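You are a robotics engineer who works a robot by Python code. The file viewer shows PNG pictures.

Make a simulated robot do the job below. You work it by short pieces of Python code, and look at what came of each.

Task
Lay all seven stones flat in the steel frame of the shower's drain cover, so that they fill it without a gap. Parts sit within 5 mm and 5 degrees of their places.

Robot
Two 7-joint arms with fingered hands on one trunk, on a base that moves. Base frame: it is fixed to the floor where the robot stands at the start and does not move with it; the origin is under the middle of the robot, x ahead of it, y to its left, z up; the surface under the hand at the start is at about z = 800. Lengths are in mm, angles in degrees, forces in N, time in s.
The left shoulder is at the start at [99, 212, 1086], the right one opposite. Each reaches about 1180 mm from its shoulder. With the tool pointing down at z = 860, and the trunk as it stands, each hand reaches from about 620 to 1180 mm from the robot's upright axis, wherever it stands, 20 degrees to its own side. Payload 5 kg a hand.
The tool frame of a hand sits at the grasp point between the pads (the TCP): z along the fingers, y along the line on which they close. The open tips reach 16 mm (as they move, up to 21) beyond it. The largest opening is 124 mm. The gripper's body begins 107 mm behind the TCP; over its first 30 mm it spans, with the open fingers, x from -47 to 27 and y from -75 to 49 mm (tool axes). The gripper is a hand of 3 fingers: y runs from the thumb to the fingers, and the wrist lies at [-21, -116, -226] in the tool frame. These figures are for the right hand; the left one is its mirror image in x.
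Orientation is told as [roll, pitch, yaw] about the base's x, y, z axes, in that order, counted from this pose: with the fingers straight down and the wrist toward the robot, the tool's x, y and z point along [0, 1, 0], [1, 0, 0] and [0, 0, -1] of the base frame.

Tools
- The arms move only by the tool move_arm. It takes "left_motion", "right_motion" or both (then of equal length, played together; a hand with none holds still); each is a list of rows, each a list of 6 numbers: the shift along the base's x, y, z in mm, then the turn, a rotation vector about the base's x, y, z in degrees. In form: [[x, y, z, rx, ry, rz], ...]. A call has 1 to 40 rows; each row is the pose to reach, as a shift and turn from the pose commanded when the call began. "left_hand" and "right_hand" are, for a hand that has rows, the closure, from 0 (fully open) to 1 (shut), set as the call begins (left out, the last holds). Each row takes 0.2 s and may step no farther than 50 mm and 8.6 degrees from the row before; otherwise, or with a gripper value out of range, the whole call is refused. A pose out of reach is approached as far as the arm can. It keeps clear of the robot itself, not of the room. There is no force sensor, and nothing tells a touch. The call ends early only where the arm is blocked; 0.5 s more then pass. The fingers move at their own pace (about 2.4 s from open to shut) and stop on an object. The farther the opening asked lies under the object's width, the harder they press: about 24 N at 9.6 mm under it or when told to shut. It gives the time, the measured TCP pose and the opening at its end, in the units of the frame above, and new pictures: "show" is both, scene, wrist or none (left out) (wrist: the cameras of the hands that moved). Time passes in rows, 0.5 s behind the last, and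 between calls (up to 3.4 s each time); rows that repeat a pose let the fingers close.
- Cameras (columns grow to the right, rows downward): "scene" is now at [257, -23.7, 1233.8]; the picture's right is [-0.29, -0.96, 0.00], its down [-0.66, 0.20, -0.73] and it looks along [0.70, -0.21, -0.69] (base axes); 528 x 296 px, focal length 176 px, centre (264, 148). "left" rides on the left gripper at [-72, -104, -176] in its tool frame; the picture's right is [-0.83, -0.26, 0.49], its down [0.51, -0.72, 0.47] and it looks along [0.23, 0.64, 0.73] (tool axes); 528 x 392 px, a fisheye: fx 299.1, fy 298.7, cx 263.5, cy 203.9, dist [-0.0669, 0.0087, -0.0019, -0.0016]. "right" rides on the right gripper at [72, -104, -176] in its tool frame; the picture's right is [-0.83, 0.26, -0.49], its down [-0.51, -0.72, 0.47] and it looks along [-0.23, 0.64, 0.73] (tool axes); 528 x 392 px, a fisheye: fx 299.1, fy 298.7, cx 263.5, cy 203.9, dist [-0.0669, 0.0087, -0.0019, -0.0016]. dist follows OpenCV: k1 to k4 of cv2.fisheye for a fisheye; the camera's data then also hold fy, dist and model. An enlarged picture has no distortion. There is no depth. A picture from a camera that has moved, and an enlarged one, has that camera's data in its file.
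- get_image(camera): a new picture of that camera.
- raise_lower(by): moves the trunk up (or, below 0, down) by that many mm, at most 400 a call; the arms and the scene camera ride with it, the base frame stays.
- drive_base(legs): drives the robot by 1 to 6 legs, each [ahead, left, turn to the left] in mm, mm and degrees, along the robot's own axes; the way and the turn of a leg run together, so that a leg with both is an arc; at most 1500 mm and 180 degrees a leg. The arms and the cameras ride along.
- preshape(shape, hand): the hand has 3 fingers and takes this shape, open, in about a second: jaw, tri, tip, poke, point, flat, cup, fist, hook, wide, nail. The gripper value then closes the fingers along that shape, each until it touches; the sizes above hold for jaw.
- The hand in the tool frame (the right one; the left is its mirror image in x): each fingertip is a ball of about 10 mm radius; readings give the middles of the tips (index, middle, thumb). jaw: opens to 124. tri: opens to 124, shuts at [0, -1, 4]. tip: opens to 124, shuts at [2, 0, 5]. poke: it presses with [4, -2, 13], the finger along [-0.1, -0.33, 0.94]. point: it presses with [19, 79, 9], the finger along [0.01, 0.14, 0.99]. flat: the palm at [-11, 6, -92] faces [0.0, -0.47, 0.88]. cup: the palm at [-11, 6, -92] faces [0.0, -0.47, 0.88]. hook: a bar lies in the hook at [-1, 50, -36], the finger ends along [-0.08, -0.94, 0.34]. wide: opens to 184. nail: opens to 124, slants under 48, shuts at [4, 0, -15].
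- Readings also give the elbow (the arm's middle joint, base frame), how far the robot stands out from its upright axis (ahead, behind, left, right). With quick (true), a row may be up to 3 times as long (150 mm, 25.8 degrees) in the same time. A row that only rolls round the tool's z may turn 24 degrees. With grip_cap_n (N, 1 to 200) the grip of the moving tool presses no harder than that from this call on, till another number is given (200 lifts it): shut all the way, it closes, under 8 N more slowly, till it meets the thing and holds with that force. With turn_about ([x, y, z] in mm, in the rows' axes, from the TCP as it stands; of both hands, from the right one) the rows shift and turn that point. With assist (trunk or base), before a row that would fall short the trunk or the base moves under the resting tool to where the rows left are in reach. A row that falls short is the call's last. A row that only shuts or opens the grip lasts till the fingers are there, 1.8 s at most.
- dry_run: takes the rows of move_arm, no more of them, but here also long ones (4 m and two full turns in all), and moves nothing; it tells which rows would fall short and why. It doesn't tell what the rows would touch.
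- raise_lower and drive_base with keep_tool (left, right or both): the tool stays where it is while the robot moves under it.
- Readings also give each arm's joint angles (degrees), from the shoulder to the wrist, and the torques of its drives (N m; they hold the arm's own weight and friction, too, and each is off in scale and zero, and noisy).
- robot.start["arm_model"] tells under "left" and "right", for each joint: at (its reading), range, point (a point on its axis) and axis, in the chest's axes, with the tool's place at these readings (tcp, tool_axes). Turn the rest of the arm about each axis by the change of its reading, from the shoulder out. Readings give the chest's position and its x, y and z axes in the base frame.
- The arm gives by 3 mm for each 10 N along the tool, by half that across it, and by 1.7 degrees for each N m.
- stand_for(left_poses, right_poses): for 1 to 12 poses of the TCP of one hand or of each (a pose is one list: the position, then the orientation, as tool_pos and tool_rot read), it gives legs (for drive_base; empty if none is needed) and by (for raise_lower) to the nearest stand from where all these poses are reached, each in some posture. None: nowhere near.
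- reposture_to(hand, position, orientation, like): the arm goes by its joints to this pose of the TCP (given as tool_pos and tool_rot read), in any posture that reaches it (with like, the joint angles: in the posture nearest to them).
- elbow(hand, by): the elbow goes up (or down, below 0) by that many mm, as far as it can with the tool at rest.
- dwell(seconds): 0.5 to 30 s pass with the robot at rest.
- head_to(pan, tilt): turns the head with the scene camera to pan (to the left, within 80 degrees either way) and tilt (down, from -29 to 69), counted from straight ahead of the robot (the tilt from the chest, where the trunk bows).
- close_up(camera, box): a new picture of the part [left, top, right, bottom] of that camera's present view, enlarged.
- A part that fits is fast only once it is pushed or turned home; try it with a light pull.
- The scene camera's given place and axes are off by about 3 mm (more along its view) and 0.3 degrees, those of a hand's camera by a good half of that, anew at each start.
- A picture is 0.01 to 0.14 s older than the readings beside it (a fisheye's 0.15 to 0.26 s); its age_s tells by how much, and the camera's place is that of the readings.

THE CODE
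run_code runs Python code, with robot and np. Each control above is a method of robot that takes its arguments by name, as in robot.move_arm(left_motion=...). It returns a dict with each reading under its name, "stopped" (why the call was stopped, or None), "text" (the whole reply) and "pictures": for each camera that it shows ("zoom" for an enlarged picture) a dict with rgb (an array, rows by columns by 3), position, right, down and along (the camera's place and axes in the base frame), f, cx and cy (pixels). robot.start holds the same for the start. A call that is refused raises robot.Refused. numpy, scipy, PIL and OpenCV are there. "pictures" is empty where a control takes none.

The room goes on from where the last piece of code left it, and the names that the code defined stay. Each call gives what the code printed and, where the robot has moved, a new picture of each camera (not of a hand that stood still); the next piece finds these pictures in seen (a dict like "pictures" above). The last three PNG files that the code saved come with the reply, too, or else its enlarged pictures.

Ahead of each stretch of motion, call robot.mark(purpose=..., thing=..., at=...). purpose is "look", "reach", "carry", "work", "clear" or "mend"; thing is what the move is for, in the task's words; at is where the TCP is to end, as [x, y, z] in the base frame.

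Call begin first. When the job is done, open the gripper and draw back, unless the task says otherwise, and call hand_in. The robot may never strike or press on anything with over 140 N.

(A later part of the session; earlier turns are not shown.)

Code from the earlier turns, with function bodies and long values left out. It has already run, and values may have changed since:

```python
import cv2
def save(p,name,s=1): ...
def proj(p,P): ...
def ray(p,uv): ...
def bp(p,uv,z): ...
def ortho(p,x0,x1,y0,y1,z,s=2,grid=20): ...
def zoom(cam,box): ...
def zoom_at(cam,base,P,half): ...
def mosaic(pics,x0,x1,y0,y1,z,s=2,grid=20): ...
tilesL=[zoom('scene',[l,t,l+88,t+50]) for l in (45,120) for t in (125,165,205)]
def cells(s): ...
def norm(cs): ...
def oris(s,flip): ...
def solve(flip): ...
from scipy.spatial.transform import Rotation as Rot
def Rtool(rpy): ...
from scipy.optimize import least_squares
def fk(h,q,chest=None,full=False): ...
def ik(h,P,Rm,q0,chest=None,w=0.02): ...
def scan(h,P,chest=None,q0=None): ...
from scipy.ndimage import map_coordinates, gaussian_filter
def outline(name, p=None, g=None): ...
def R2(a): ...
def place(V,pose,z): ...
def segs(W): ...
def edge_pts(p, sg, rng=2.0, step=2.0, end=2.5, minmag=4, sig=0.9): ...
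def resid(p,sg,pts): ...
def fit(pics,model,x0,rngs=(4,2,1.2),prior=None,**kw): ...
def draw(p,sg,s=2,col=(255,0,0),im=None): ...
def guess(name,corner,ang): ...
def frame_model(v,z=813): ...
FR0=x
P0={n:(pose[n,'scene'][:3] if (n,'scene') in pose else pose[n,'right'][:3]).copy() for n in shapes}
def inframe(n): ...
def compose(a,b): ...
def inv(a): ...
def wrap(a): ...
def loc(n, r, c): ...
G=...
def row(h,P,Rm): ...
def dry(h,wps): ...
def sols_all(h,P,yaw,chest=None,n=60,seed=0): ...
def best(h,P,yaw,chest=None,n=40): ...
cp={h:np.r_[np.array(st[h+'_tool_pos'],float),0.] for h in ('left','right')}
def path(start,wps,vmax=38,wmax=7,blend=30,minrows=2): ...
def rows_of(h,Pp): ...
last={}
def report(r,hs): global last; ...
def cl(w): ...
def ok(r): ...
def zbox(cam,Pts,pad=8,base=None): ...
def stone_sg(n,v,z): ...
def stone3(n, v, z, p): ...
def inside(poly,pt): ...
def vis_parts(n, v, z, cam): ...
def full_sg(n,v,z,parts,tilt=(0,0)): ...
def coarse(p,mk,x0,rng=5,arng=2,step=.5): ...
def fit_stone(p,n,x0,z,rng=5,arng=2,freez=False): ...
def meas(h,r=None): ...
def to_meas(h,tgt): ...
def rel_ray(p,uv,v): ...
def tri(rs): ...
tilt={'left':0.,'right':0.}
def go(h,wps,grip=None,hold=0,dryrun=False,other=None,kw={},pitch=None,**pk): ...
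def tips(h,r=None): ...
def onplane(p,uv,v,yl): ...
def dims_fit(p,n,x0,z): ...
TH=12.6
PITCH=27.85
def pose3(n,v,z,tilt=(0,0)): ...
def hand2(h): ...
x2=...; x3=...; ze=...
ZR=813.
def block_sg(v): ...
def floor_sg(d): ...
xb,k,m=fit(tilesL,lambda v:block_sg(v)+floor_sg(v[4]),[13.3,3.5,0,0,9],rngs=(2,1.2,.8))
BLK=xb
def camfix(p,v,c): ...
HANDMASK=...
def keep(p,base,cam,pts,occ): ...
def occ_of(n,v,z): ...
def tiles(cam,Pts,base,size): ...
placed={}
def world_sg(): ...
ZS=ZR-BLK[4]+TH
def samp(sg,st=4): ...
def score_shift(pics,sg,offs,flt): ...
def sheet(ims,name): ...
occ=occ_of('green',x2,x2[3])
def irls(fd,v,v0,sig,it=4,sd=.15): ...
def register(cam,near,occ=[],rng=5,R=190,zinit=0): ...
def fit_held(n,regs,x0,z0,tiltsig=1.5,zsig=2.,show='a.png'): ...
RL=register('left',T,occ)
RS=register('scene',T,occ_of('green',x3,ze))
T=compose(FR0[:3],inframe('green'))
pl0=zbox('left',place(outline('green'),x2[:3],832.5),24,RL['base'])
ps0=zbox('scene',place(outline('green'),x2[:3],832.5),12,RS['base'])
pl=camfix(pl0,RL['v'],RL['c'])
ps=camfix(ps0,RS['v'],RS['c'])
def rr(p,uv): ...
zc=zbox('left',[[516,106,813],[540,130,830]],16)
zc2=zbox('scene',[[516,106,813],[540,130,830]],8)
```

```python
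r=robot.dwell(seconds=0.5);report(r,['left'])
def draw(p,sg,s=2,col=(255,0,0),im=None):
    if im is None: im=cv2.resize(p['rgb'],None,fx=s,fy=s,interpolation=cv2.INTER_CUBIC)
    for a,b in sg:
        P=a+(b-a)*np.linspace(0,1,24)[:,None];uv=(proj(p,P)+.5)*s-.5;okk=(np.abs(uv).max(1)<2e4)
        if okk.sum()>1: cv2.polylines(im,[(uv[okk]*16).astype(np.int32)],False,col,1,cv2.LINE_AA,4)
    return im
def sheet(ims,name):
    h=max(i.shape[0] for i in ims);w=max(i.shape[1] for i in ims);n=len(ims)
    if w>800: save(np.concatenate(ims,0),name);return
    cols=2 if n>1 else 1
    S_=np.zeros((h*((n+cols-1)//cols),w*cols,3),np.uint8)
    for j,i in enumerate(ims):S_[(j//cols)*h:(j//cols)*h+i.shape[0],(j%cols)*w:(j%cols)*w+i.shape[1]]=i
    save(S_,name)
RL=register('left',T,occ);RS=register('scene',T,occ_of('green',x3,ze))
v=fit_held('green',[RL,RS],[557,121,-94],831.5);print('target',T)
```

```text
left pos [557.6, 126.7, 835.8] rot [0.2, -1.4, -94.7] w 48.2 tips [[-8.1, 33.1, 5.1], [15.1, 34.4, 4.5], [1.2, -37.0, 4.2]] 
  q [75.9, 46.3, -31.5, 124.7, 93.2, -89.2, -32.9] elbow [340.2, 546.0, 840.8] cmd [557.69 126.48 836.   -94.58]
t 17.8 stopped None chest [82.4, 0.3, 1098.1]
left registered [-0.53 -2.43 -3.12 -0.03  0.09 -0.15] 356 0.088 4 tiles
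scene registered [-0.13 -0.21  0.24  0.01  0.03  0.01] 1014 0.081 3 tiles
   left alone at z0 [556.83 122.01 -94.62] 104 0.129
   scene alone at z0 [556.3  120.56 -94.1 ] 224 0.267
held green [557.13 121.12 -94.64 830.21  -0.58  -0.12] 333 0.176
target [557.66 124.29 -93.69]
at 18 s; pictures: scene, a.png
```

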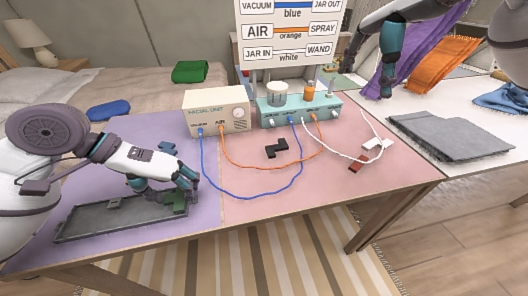

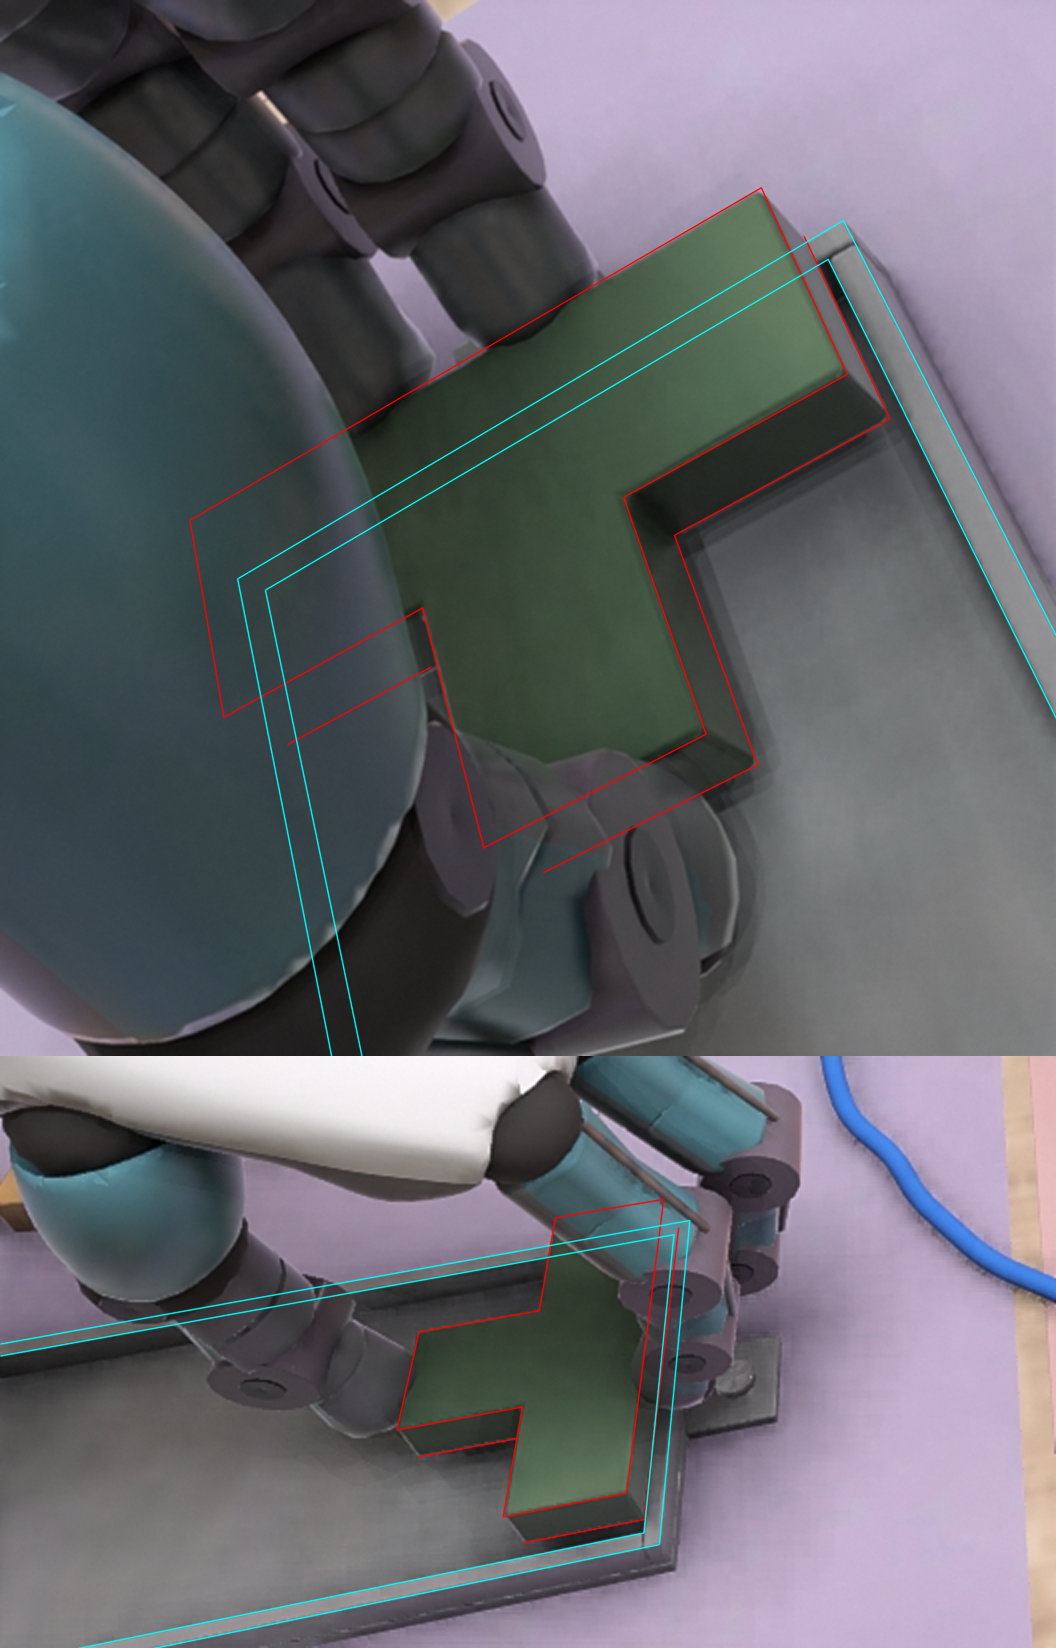

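```python
def corr(h,v,T):
    H=hand2(h);inh=compose(inv(H),v[:3]);Hn=compose(T,inv(inh));d=Hn-H;d[2]=wrap(d[2]);return np.array([d[0],d[1],0,d[2]])
v[2]=-94.45
d=corr('left',v,T);print(d)
r=go('left',[cp['left']+d+[0,0,-2,0],cp['left']+d+[0,0,-5.5,0]],vmax=3,hold=1,blend=1)
RL=register('left',T,occ_of('green',T,825),zinit=-3);RS=register('scene',T,occ_of('green',T,825),rng=2)
v=fit_held('green',[RL,RS],T,824.7);print('target',T)
```

```text
[0.46 3.18 0.   0.76]
left pos [558.6, 130.2, 830.4] rot [0.0, -1.3, -93.9] w 48.2 tips [[-8.1, 33.1, 5.1], [15.1, 34.4, 4.5], [1.2, -37.0, 4.2]] 
  q [75.1, 46.8, -31.3, 124.7, 92.8, -88.6, -33.0] elbow [334.5, 546.4, 843.3] cmd [558.15 129.66 830.5  -93.82]
t 19.0 stopped None chest [82.4, 0.4, 1098.1]
left registered [-0.67  0.44 -1.9   0.03  0.02 -0.26] 266 0.085 3 tiles
scene registered [-0.    0.16  0.01 -0.01  0.01 -0.01] 991 0.069 3 tiles
   left alone at z0 [558.7  126.69 -94.19] 105 0.12
   scene alone at z0 [558.6  125.16 -93.69] 219 0.216
held green [558.98 125.59 -94.18 823.55  -0.23  -0.83] 336 0.205
target [557.66 124.29 -93.69]
at 19 s; pictures: scene, left, a.png
```

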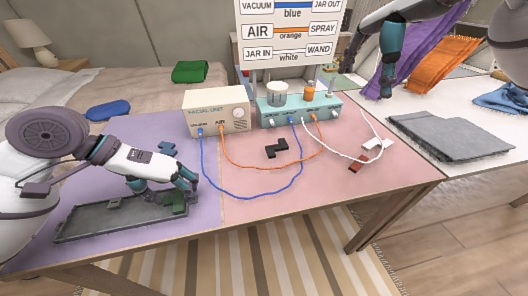

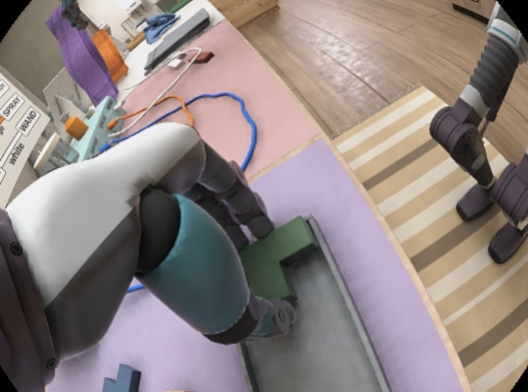

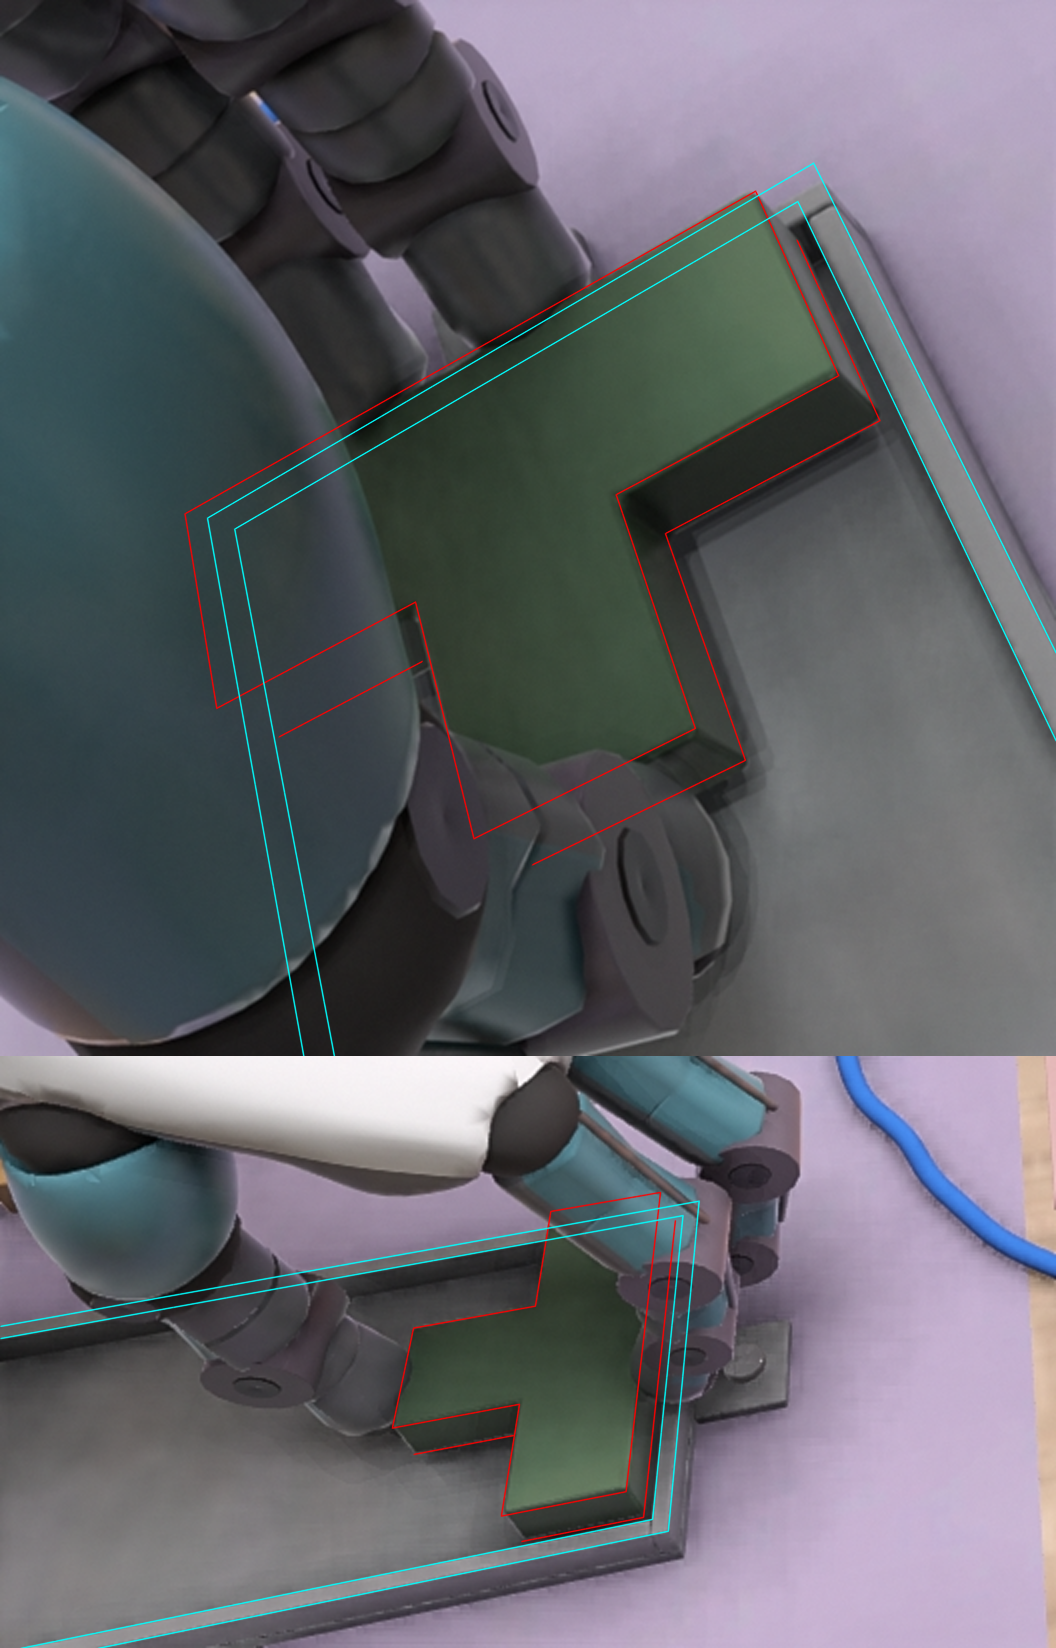

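```python
r=go('left',[cp['left']+[-.8,-.6,-2,0]],vmax=2,hold=1)
RS=register('scene',T,occ_of('green',T,823),rng=2)
v=fit_held('green',[RS],T,824.8+meas('left')[2]-830.4,zsig=.2,tiltsig=.5);print('target',T)
```

```text
left pos [557.8, 128.7, 829.2] rot [0.0, -1.5, -93.9] w 48.2 tips [[-8.1, 33.1, 5.1], [15.1, 34.4, 4.5], [1.2, -37.0, 4.2]] 
  q [74.8, 46.9, -31.4, 124.9, 92.6, -88.4, -33.1] elbow [337.1, 550.3, 842.2] cmd [557.35 129.06 828.5  -93.82]
t 20.0 stopped None chest [82.4, 0.3, 1098.0]
scene registered [-0. -0.  0.  0.  0.  0.] 994 0.085 3 tiles
   scene alone at z0 [557.02 123.86 -93.52] 224 0.288
held green [557.1  123.93 -93.54 823.56  -0.89   0.3 ] 219 0.181
target [557.66 124.29 -93.69]
at 20 s; pictures: scene, a.png
```

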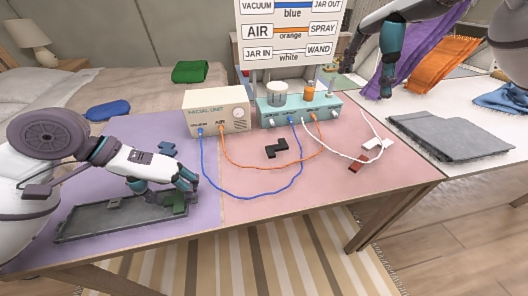

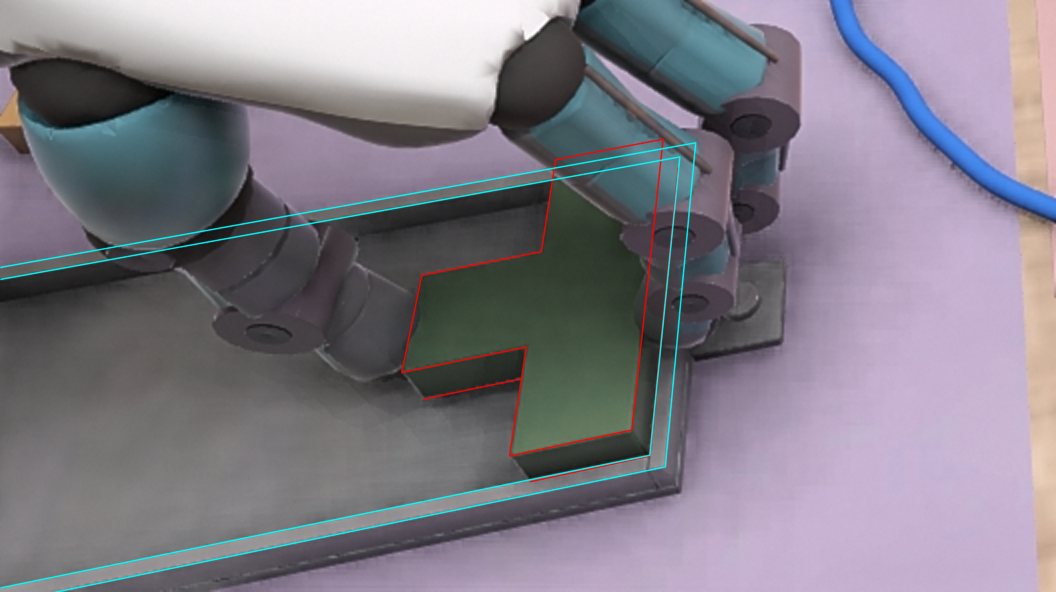

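```python
robot.mark(purpose='clear',thing='green T stone',at=[557,129,860])
r=go('left',[],grip=cl(66),hold=3)
RS=register('scene',T,occ_of('green',T,ZS),rng=2)
v=fit_held('green',[RS],T,ZS,zsig=.2,tiltsig=.5);print('target',T,ZS)
save(zbox('left',place(outline('green'),T,ZS),24),'b.png',2)
```

```text
left pos [557.8, 128.8, 829.6] rot [0.1, -1.4, -93.9] w 63.5 tips [[-8.4, 41.8, 4.8], [15.8, 43.3, 4.5], [0.0, -42.7, 3.4]] 
  q [74.9, 46.9, -31.4, 124.8, 92.6, -88.4, -33.0] elbow [337.1, 550.3, 842.2] cmd [557.35 129.06 828.5  -93.82]
t 22.0 stopped None chest [82.4, 0.3, 1098.1]
scene registered [-0. -0.  0.  0.  0.  0.] 975 0.085 3 tiles
   scene alone at z0 [557.25 125.15 -93.73] 237 0.254
held green [557.29 125.22 -93.73 816.13  -0.23   0.34] 233 0.201
target [557.66 124.29 -93.69] 816.2057705153153
at 22 s; pictures: scene, left, a.png, b.png
```

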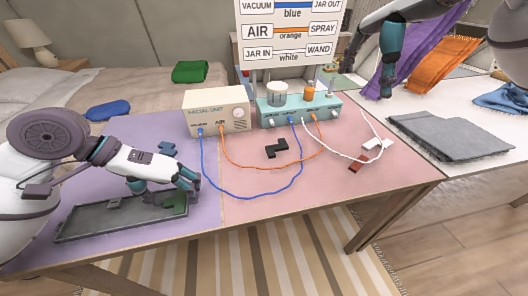

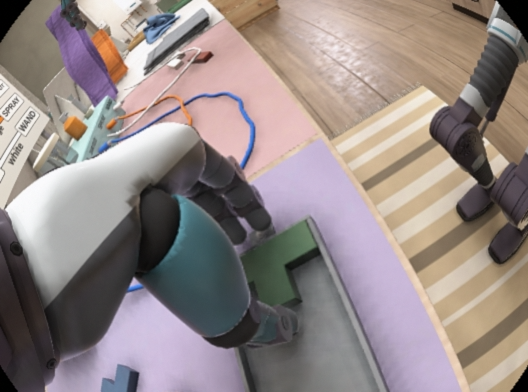

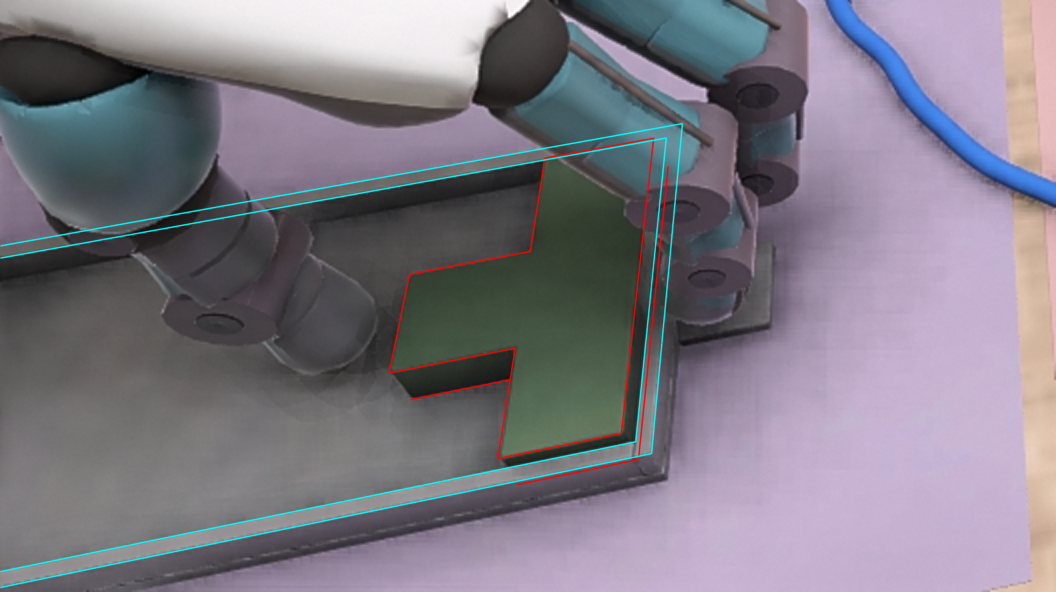

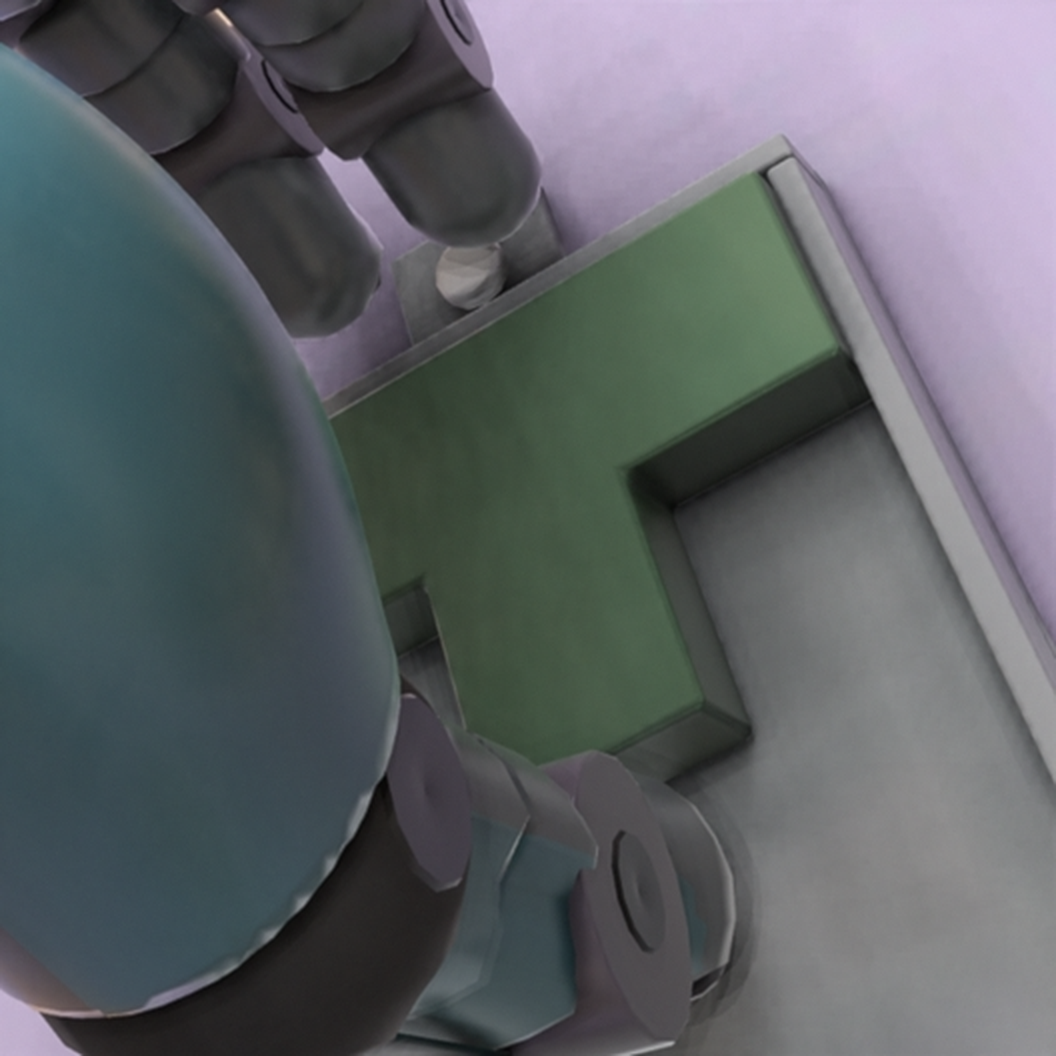

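```python
robot.mark(purpose='work',thing='green T stone',at=[557,123,824])
c0=cp['left'].copy();u=np.r_[R2(FR0[2])@[0,-1.],0,0]
r=go('left',[c0+u*1.8+[0,0,-5,0],c0+u*5.8+[0,0,-5,0]],vmax=3,blend=1)
RS=register('scene',T,occ_of('green',T,ZS),rng=2)
v=fit_held('green',[RS],T,ZS,zsig=.2,tiltsig=.5);print('target',T,ZS)
```

```text
left pos [558.4, 123.1, 822.5] rot [0.1, -1.4, -93.9] w 64.0 tips [[-8.4, 41.8, 4.8], [15.8, 43.3, 4.5], [0.0, -42.7, 3.4]] 
  q [74.7, 46.2, -32.0, 124.8, 91.7, -88.2, -32.9] elbow [338.8, 545.5, 836.4] cmd [556.97 123.27 823.5  -93.82]
t 23.5 stopped None chest [82.3, 0.4, 1098.1]
scene registered [-0.  0. -0. -0. -0.  0.] 995 0.09 3 tiles
   scene alone at z0 [557.45 123.06 -92.73] 239 0.312
held green [557.37 122.88 -92.49 816.22   0.63   0.08] 238 0.237
target [557.66 124.29 -93.69] 816.2057705153153
at 24 s; pictures: scene, left, a.png
```

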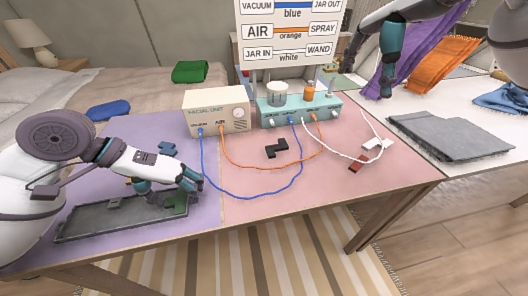

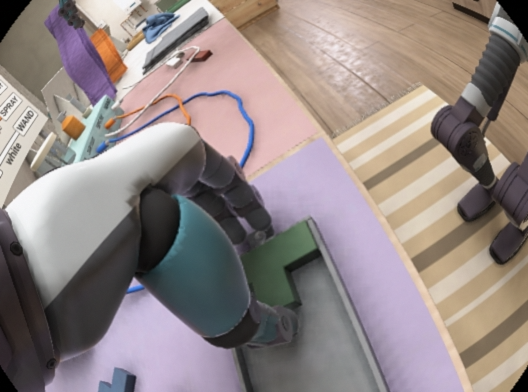

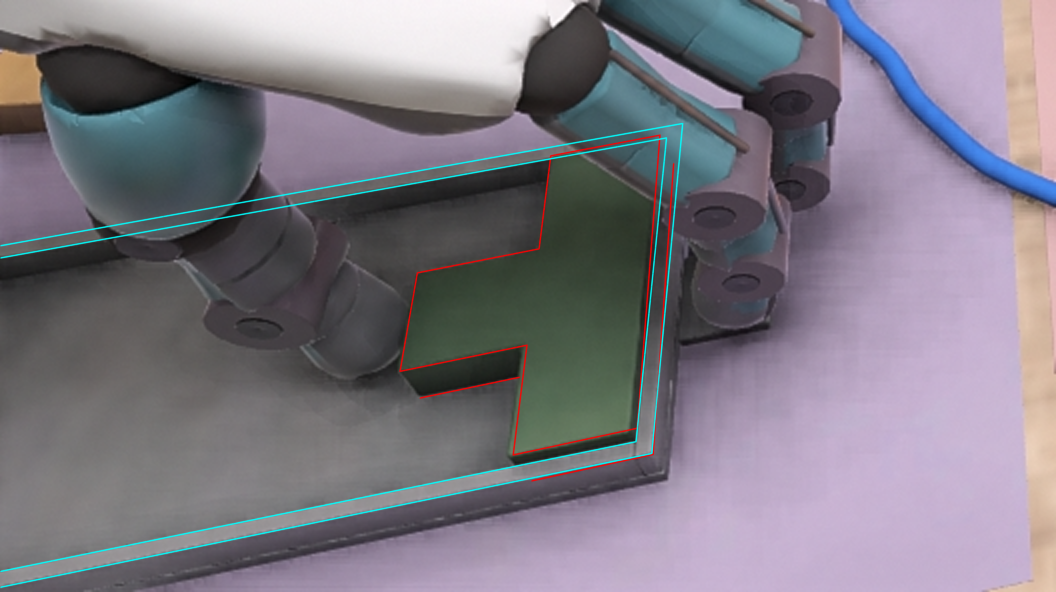

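```python
placed['green']=np.array([557.3,123.1,-93.6])
P0['red']=np.array([534.3,-427.,25.2])
G['red']=np.r_[loc('red',0,.1),0]
a=compose(P0['red'],G['red']);print(a)
c=cp['left']
lp=[c+[0,3,8,0],c+[5,10,60,0],(640,330,930,-90),(760,560,930,-85)]
go('left',lp,dryrun=True)
go('right',[(a[0]+8,a[1]+3,920,a[2]),(a[0],a[1],858,a[2])],dryrun=True,other=(lp,))
def dry2(h,wps,lw=None):
    kw={}
    for hh,ww in ((h,wps),('left',lw)):
        if ww is None: continue
        Ra=Rtool([0,tilt[hh],cp[hh][3]])
        kw[hh+'_motion']=[np.r_[np.array(w[:3])-cp[hh][:3],Rot.from_matrix(Rtool([0,tilt[hh],w[3]])@Ra.T).as_rotvec(degrees=True)].round(2).tolist() for w in ww]
    r=robot.dry_run(**kw);print(r['text'].split('\n')[0][:700])
W=[(a[0],a[1],920,25),(a[0],a[1],858,25),(a[0],a[1],818,25),(a[0]-23,a[1]+50,819,25),(a[0]-15,a[1]+55,850,24),(590,-270,875,12),(620,-50,875,0),(590,196,860,-4),(590,196,828,-4)]
dry2('right',W,[lp[1],lp[2]]+[lp[3]]*(len(W)-2))
```

```text
[ 523.63 -404.32   25.2 ]
17 rows: every row is in reach
9 rows: every row is in reach
every row is in reach
at 24 s; pictures: scene
```

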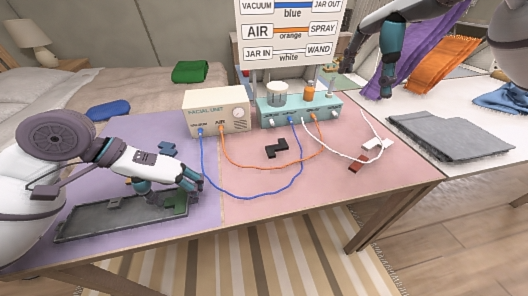

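```python
G['red']=np.array([0,22.,-180])
a=compose(P0['red'],G['red']);print(a)
W=[(560,-390,990,-80),(a[0],a[1],920,-155),(a[0],a[1],858,-155),(a[0],a[1],818,-155),(a[0]-23,a[1]+50,819,-155),(a[0]-15,a[1]+55,850,-156),(560,-270,875,-165),(590,-50,875,-180),(590,196,860,-184),(590,196,828,-184)]
dry2('right',W,[lp[1],lp[2]]+[lp[3]]*(len(W)-2))
rp=[(a[0]+6,a[1]+3,925,a[2]+4),(a[0],a[1],858,a[2])]
r=go('right',rp,dryrun=True,other=(lp,))
print(path(cp['right'],rp))
```

```text
[ 524.93 -407.09 -154.8 ]
right hand would fall short: row 2, 3, 9, 10 (row 2: joint 1, 6 at its end (1 is at the shoulder); short by 80.0 mm and 75.0 degrees; another posture of the arm reaches the last pose; with assist the robot looks for a place from which the rows are in reach)
26 rows: right hand would fall short: row 13, 14, 15, 16, 17, 18, 19, 20, 21, 22, 23 (row 13: joint 1, 6 at its end (1 is at the shoulder); short by 3.0 mm and 4.0 degrees; another posture of the arm reaches the last pose; with assist the robot looks for a place from which the rows are in reach)
[[ 587.48 -367.63 1068.98   -1.37]
 [ 585.93 -368.63 1065.03   -5.46]
 [ 583.35 -370.3  1058.45  -12.3 ]
 [ 580.76 -371.97 1051.87  -19.13]
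 [ 578.18 -373.63 1045.29  -25.96]
 [ 575.59 -375.3  1038.71  -32.79]
 [ 573.01 -376.97 1032.13  -39.62]
 [ 570.42 -378.63 1025.54  -46.45]
 [ 567.84 -380.3  1018.96  -53.28]
 [ 565.25 -381.97 1012.38  -60.11]
 [ 562.67 -383.63 1005.8   -66.94]
 [ 560.08 -385.3   999.22  -73.77]
 [ 557.5  -386.97  992.64  -80.6 ]
 [ 554.91 -388.63  986.05  -87.44]
 [ 552.33 -390.3   979.47  -94.27]
 [ 549.74 -391.97  972.89 -101.1 ]
 [ 547.16 -393.63  966.31 -107.93]
 [ 544.57 -395.3   959.73 -114.76]
 [ 541.99 -396.97  953.14 -121.59]
 [ 539.4  -398.63  946.56 -128.42]
 [ 536.82 -400.3   939.98 -135.25]
 [ 534.23 -401.97  933.4  -142.08]
 [ 531.38 -403.75  923.07 -148.91]
 [ 527.58 -405.77  887.52 -153.04]
 [ 525.59 -406.76  865.38 -154.36]
 [ 524.93 -407.09  858.   -154.8 ]]
at 24 s; pictures: scene
```

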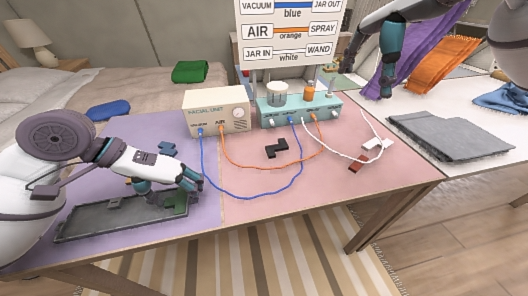

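```python
def dryW(W,sh=(0,0,0),lw=True):
    W=[np.array(w,float)-np.r_[sh,0] for w in W]
    dry2('right',W,([lp[1],lp[2]]+[lp[3]]*(len(W)-2)) if lw else None)
W=[(570,-385,960,-20),(550,-395,900,-60),(535,-400,880,-110),(a[0],a[1],858,-155),(a[0],a[1],818,-155),(a[0]-23,a[1]+50,819,-155),(a[0]-15,a[1]+55,850,-156),(560,-270,860,-165),(590,-50,860,-180),(590,196,850,-184),(590,196,828,-184)]
for dz in (0,80,160,240):
    print(dz);dryW(W,(0,0,dz))
CH=(np.array(last['chest position']),np.array(last['chest axes']))
for dz in (0,160):
    print(dz,best('right',(590,196,828),-184,(CH[0]+[0,0,dz],CH[1]),16),best('right',(525,-407,818),-155,(CH[0]+[0,0,dz],CH[1]),16))
```

```text
0
right hand would fall short: row 10, 11 (row 10: joint 7 at its end (1 is at the shoulder); short by 66.0 mm and 96.0 degrees; another posture of the arm reaches the last pose; with assist the robot looks for a place from which the rows are in reach)
80
right hand would fall short: row 10, 11 (row 10: joint 3, 5 at its end (1 is at the shoulder); short by 27.0 mm and 42.0 degrees; another posture of the arm reaches the last pose; with assist the robot looks for a place from which the rows are in reach)
160
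right hand would fall short: row 10, 11 (row 10: joint 3, 5 at its end (1 is at the shoulder); short by 37.0 mm and 56.0 degrees; another posture of the arm reaches the last pose; with assist the robot looks for a place from which the rows are in reach)
240
right hand would fall short: row 10, 11 (row 10: joint 3, 5 at its end (1 is at the shoulder); short by 44.0 mm and 65.0 degrees; another posture of the arm reaches the last pose; with assist the robot looks for a place from which the rows are in reach)
0 {1: (20, array([122.,   5., -89.,  82., -57.,  95.,  83.]), array([ 577., -214., 1056.])), -1: (8, array([ 111.,    3.,  -74.,   82.,  110., -107.,  -91.]), array([ 563., -201.,  967.]))} {1: (20, array([ -9., 127.,  26., 118., -64.,  92.,  17.]), array([ 335., -583., 1278.])), -1: (9, array([  -8.,  128.,   24.,  118.,  117.,  -91., -163.]), array([ 336., -579., 1283.]))}
160 {1: (26, array([114.,   3., -98.,  77., -63.,  87.,  75.]), array([ 567., -201., 1144.])), -1: (13, array([ 100.,    3.,  -79.,   77.,   99., -102., -100.]), array([ 533., -198., 1044.]))} {1: (16, array([-28., 131.,  26., 112., -72.,  78.,  19.]), array([ 407., -560., 1362.])), -1: (13, array([ -33.,  126.,   34.,  112.,  104.,  -84., -159.]), array([ 387., -586., 1327.]))}
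at 24 s; pictures: scene
```

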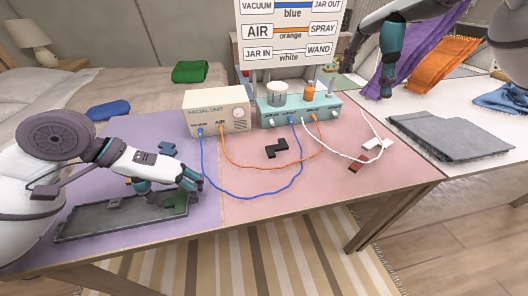

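```python
def dry2(h,wps,lw=None):
    kw={}
    for hh,ww in ((h,wps),('left',lw)):
        if ww is None: continue
        kw[hh+'_motion']=[np.r_[np.array(w[:3])-cp[hh][:3],0,0,w[3]-cp[hh][3]].round(2).tolist() for w in ww]
    r=robot.dry_run(**kw);print(r['text'].split('\n')[0][:700]);return r
dryW(W)
rp=[(560,-385,930,-35),(535,-400,885,-110),(a[0],a[1],872,a[2]),(a[0],a[1],855,a[2])]
r=go('right',rp,dryrun=True,other=(lp,),wmax=8)
```

```text
every row is in reach
23 rows: every row is in reach
at 24 s; pictures: scene
```

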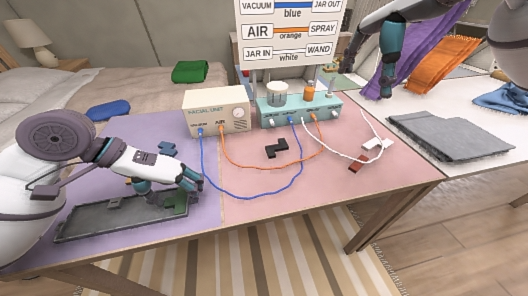

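```python
robot.mark(purpose='clear',thing='green T stone',at=[760,560,930])
c=cp['left'].copy()
r=go('left',[c+[0,3,6,0],c+[0,4,40,0]],vmax=20,blend=4)
robot.mark(purpose='reach',thing='red bar stone',at=[a[0],a[1],818])
lp2=[(600,230,915,-92),(760,560,930,-85)]
r=go('right',rp,grip=cl(42),other=(lp2,),wmax=8,pitch=-1.3,hold=1)
zr=zbox('right',place(outline('red'),P0['red'],812),30);xr,k,m,sg=fit_stone(zr,'red',P0['red'],813.5,5,2);print(xr,k,m);save(draw(zr,sg),'a.png')
zs=zbox('scene',place(outline('red'),P0['red'],812),20);xs,k,m,sg=fit_stone(zs,'red',P0['red'],812.6,3,2);print(xs,k,m);save(draw(zs,sg),'b.png')
```

```text
left pos [558.3, 128.7, 862.9] rot [0.1, -1.4, -93.9] w 64.0 tips [[-8.4, 41.8, 4.8], [15.8, 43.3, 4.5], [0.0, -42.7, 3.4]] 
  q [78.5, 46.2, -30.6, 125.1, 95.0, -90.5, -30.2] elbow [351.7, 545.3, 854.4] cmd [556.97 127.27 863.5  -93.82]
t 24.8 stopped None chest [82.3, 0.3, 1098.1]
right pos [524.0, -407.7, 855.0] rot [0.2, -1.5, -154.9] w 41.7 tips [[8.5, 30.8, 5.0], [-15.1, 31.0, 4.5], [0.0, -32.3, 3.8]] 
  q [153.8, 65.0, -124.7, 117.3, -68.9, 112.2, 24.3] elbow [309.3, -632.7, 1176.5] cmd [ 524.93 -407.09  855.   -154.8 ]
left pos [759.7, 560.8, 927.2] rot [0.0, -1.5, -85.0] w 64.1 tips [[-8.4, 41.8, 4.8], [15.8, 43.3, 4.5], [0.0, -42.7, 3.4]] 
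  q [101.8, 57.4, -35.9, 62.6, 102.3, -108.2, -77.2] elbow [361.5, 604.7, 1001.2] cmd [760. 560. 930. -85.]
t 30.6 stopped None chest [83.2, 0.7, 1100.0]
[ 535.01 -427.68   25.42] 142 0.29
[ 534.17 -426.47   24.76] 150 0.11
at 31 s; pictures: scene, right, left, a.png, b.png
```

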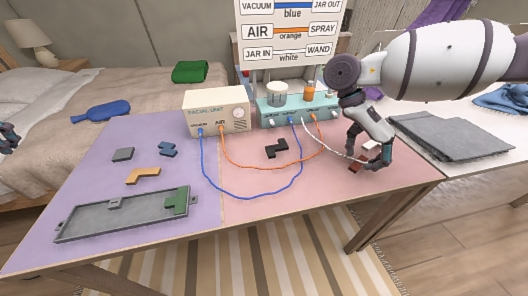

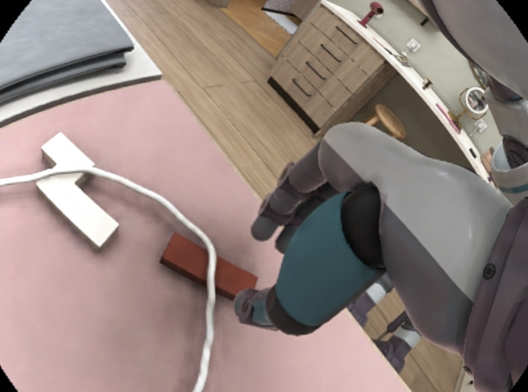

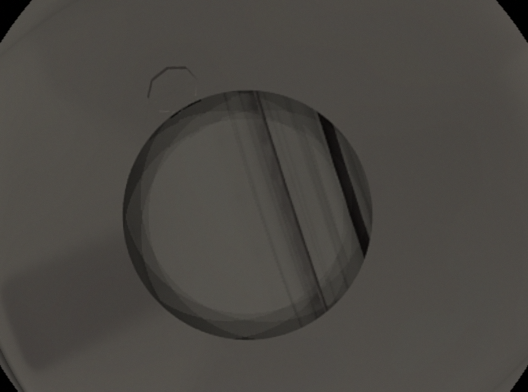

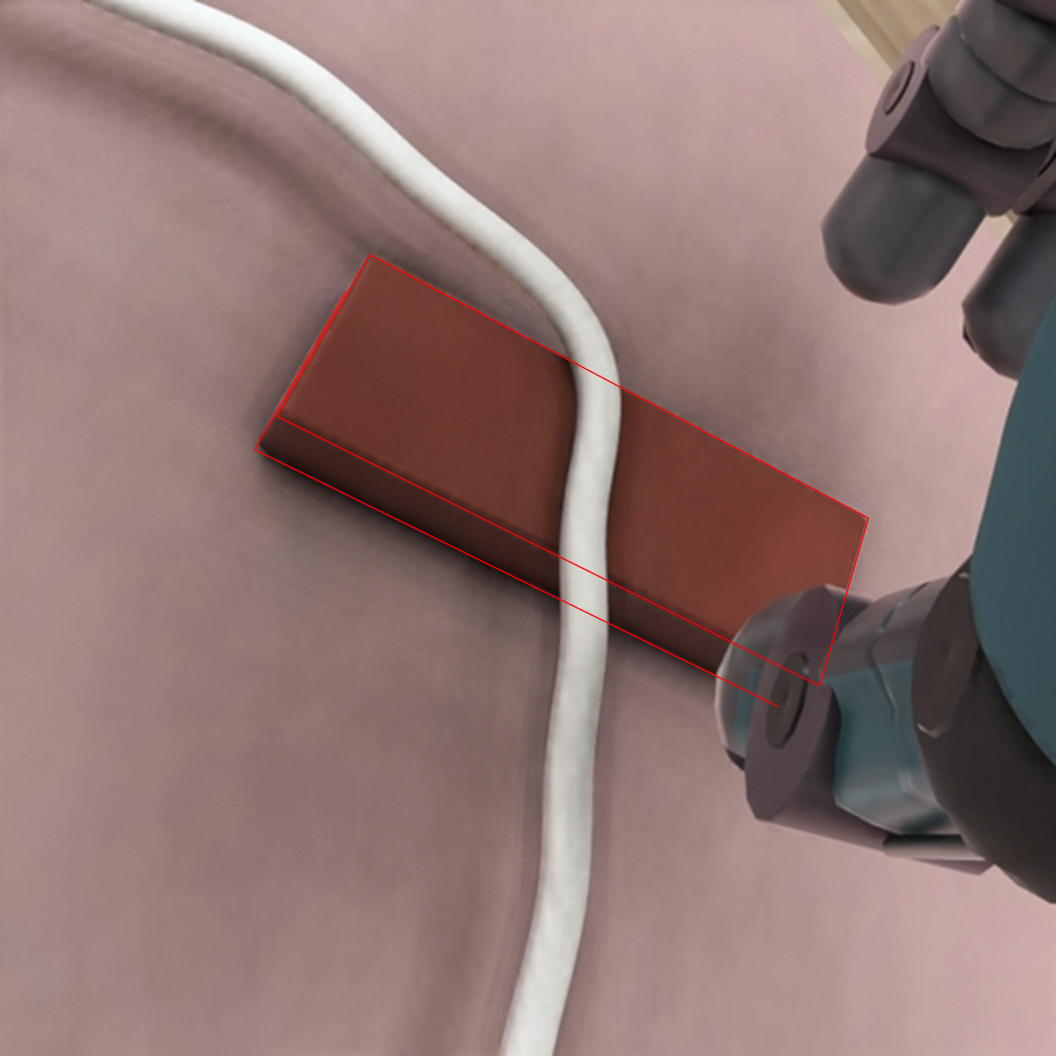

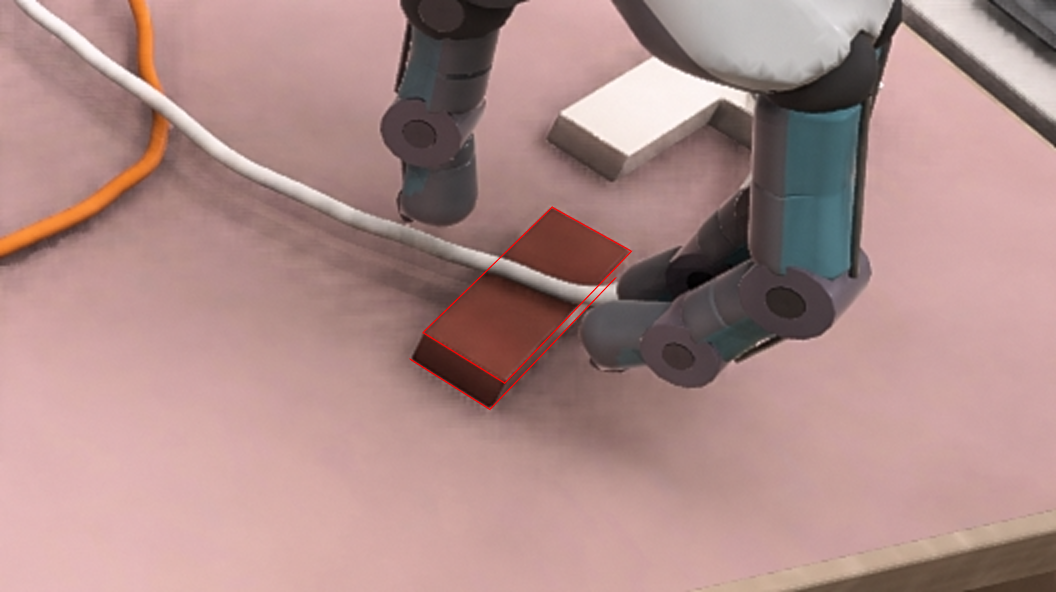

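```python
def tolocal(v,P): return np.r_[R2(-v[2])@(P[:2]-v[:2]),P[2]]
hr=[(545,280),(590,345),(598,420),(588,510),(584,600),(580,680),(568,780),(566,880),(545,980),(528,1050)]
hs=np.array([(610,295),(580,294),(540,282),(500,266),(450,251),(400,233),(350,216),(300,197),(250,172),(200,137),(150,97),(100,62)],float)
hsd=np.stack([np.interp(np.linspace(0,11,200),range(12),hs[:,k]) for k in range(2)],1)
for u in hr:
    o=rel_ray(zr,(np.array(u)+.5)/2-.5,xr);o[0][2]-=.9
    c_=[tri([o,rel_ray(zs,(w+.5)/2-.5,xs)]) for w in hsd];j=np.argmin([q[1][0] for q in c_]);print(u,c_[j])
tp=tips('right');print([tolocal(xr,t) for t in tp])
print('thumb',tri([rel_ray(zr,(785/2,690/2),xr),rel_ray(zs,(440/2,190/2),xs)]),'index',tri([rel_ray(zr,(890/2,237/2),xr),rel_ray(zs,(650/2,278/2),xs)]))
```

```text
(545, 280) (array([-19.6 , -17.15, 814.45]), [2.13, 2.13])
(590, 345) (array([-14.58,  -8.54, 816.68]), [0.07, 0.07])
(598, 420) (array([ -4.97,  -3.2 , 816.47]), [0.04, 0.04])
(588, 510) (array([  7.19,   0.35, 816.27]), [0.15, 0.15])
(584, 600) (array([ 18.69,   4.52, 816.26]), [0.0, 0.0])
(580, 680) (array([ 28.18,   7.96, 816.11]), [0.04, 0.04])
(568, 780) (array([ 39.75,  11.24, 815.78]), [0.06, 0.06])
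(566, 880) (array([ 50.33,  15.32, 816.08]), [0.1, 0.1])
(545, 980) (array([ 60.84,  17.38, 815.09]), [0.12, 0.12])
(528, 1050) (array([ 67.99,  18.53, 814.37]), [0.05, 0.05])
[array([-32.33,  14.43, 850.84]), array([-32.39,  38.03, 851.26]), array([ 30.82,  22.58, 850.36])]
thumb (array([ 30.93,  22.82, 849.08]), [0.2, 0.2]) index (array([-29.2 ,  16.48, 854.16]), [0.37, 0.37])
at 31 s; pictures: none, as the robot has not moved
```

```python
a=compose([xr[0],xr[1],25.0],[-2,22.2,-180]);print(a)
tg=to_meas('right',[a[0],a[1],817.3,a[2]]);tg[2]=817.6
r=go('right',[np.r_[tg[:2],845,tg[3]],tg],vmax=12,hold=1)
zr=zbox('right',place(outline('red'),P0['red'],812),30);xr,k,m,sg=fit_stone(zr,'red',xr,813.5,3,2);print(xr,k,m);save(draw(zr,sg),'a.png')
zs=zbox('scene',place(outline('red'),P0['red'],812),14);save(zs,'b.png',2)
print([tolocal(xr,t) for t in tips('right')])
```

```text
[ 523.81 -408.41 -155.  ]
right pos [525.1, -409.1, 817.7] rot [0.2, -1.5, -154.9] w 41.7 tips [[8.5, 30.8, 5.0], [-15.1, 31.0, 4.5], [0.0, -32.3, 3.8]] 
  q [150.0, 64.7, -125.1, 116.8, -71.9, 109.2, 23.9] elbow [319.6, -630.1, 1162.3] cmd [ 524.75 -407.8   817.6  -154.9 ]
t 32.1 stopped None chest [83.3, 0.7, 1100.0]
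[ 536.6  -429.18   25.37] 146 0.31
[array([-32.75,  14.7 , 813.54]), array([-32.83,  38.3 , 813.96]), array([ 30.4 ,  22.91, 813.06])]
at 32 s; pictures: scene, right, a.png, b.png
```

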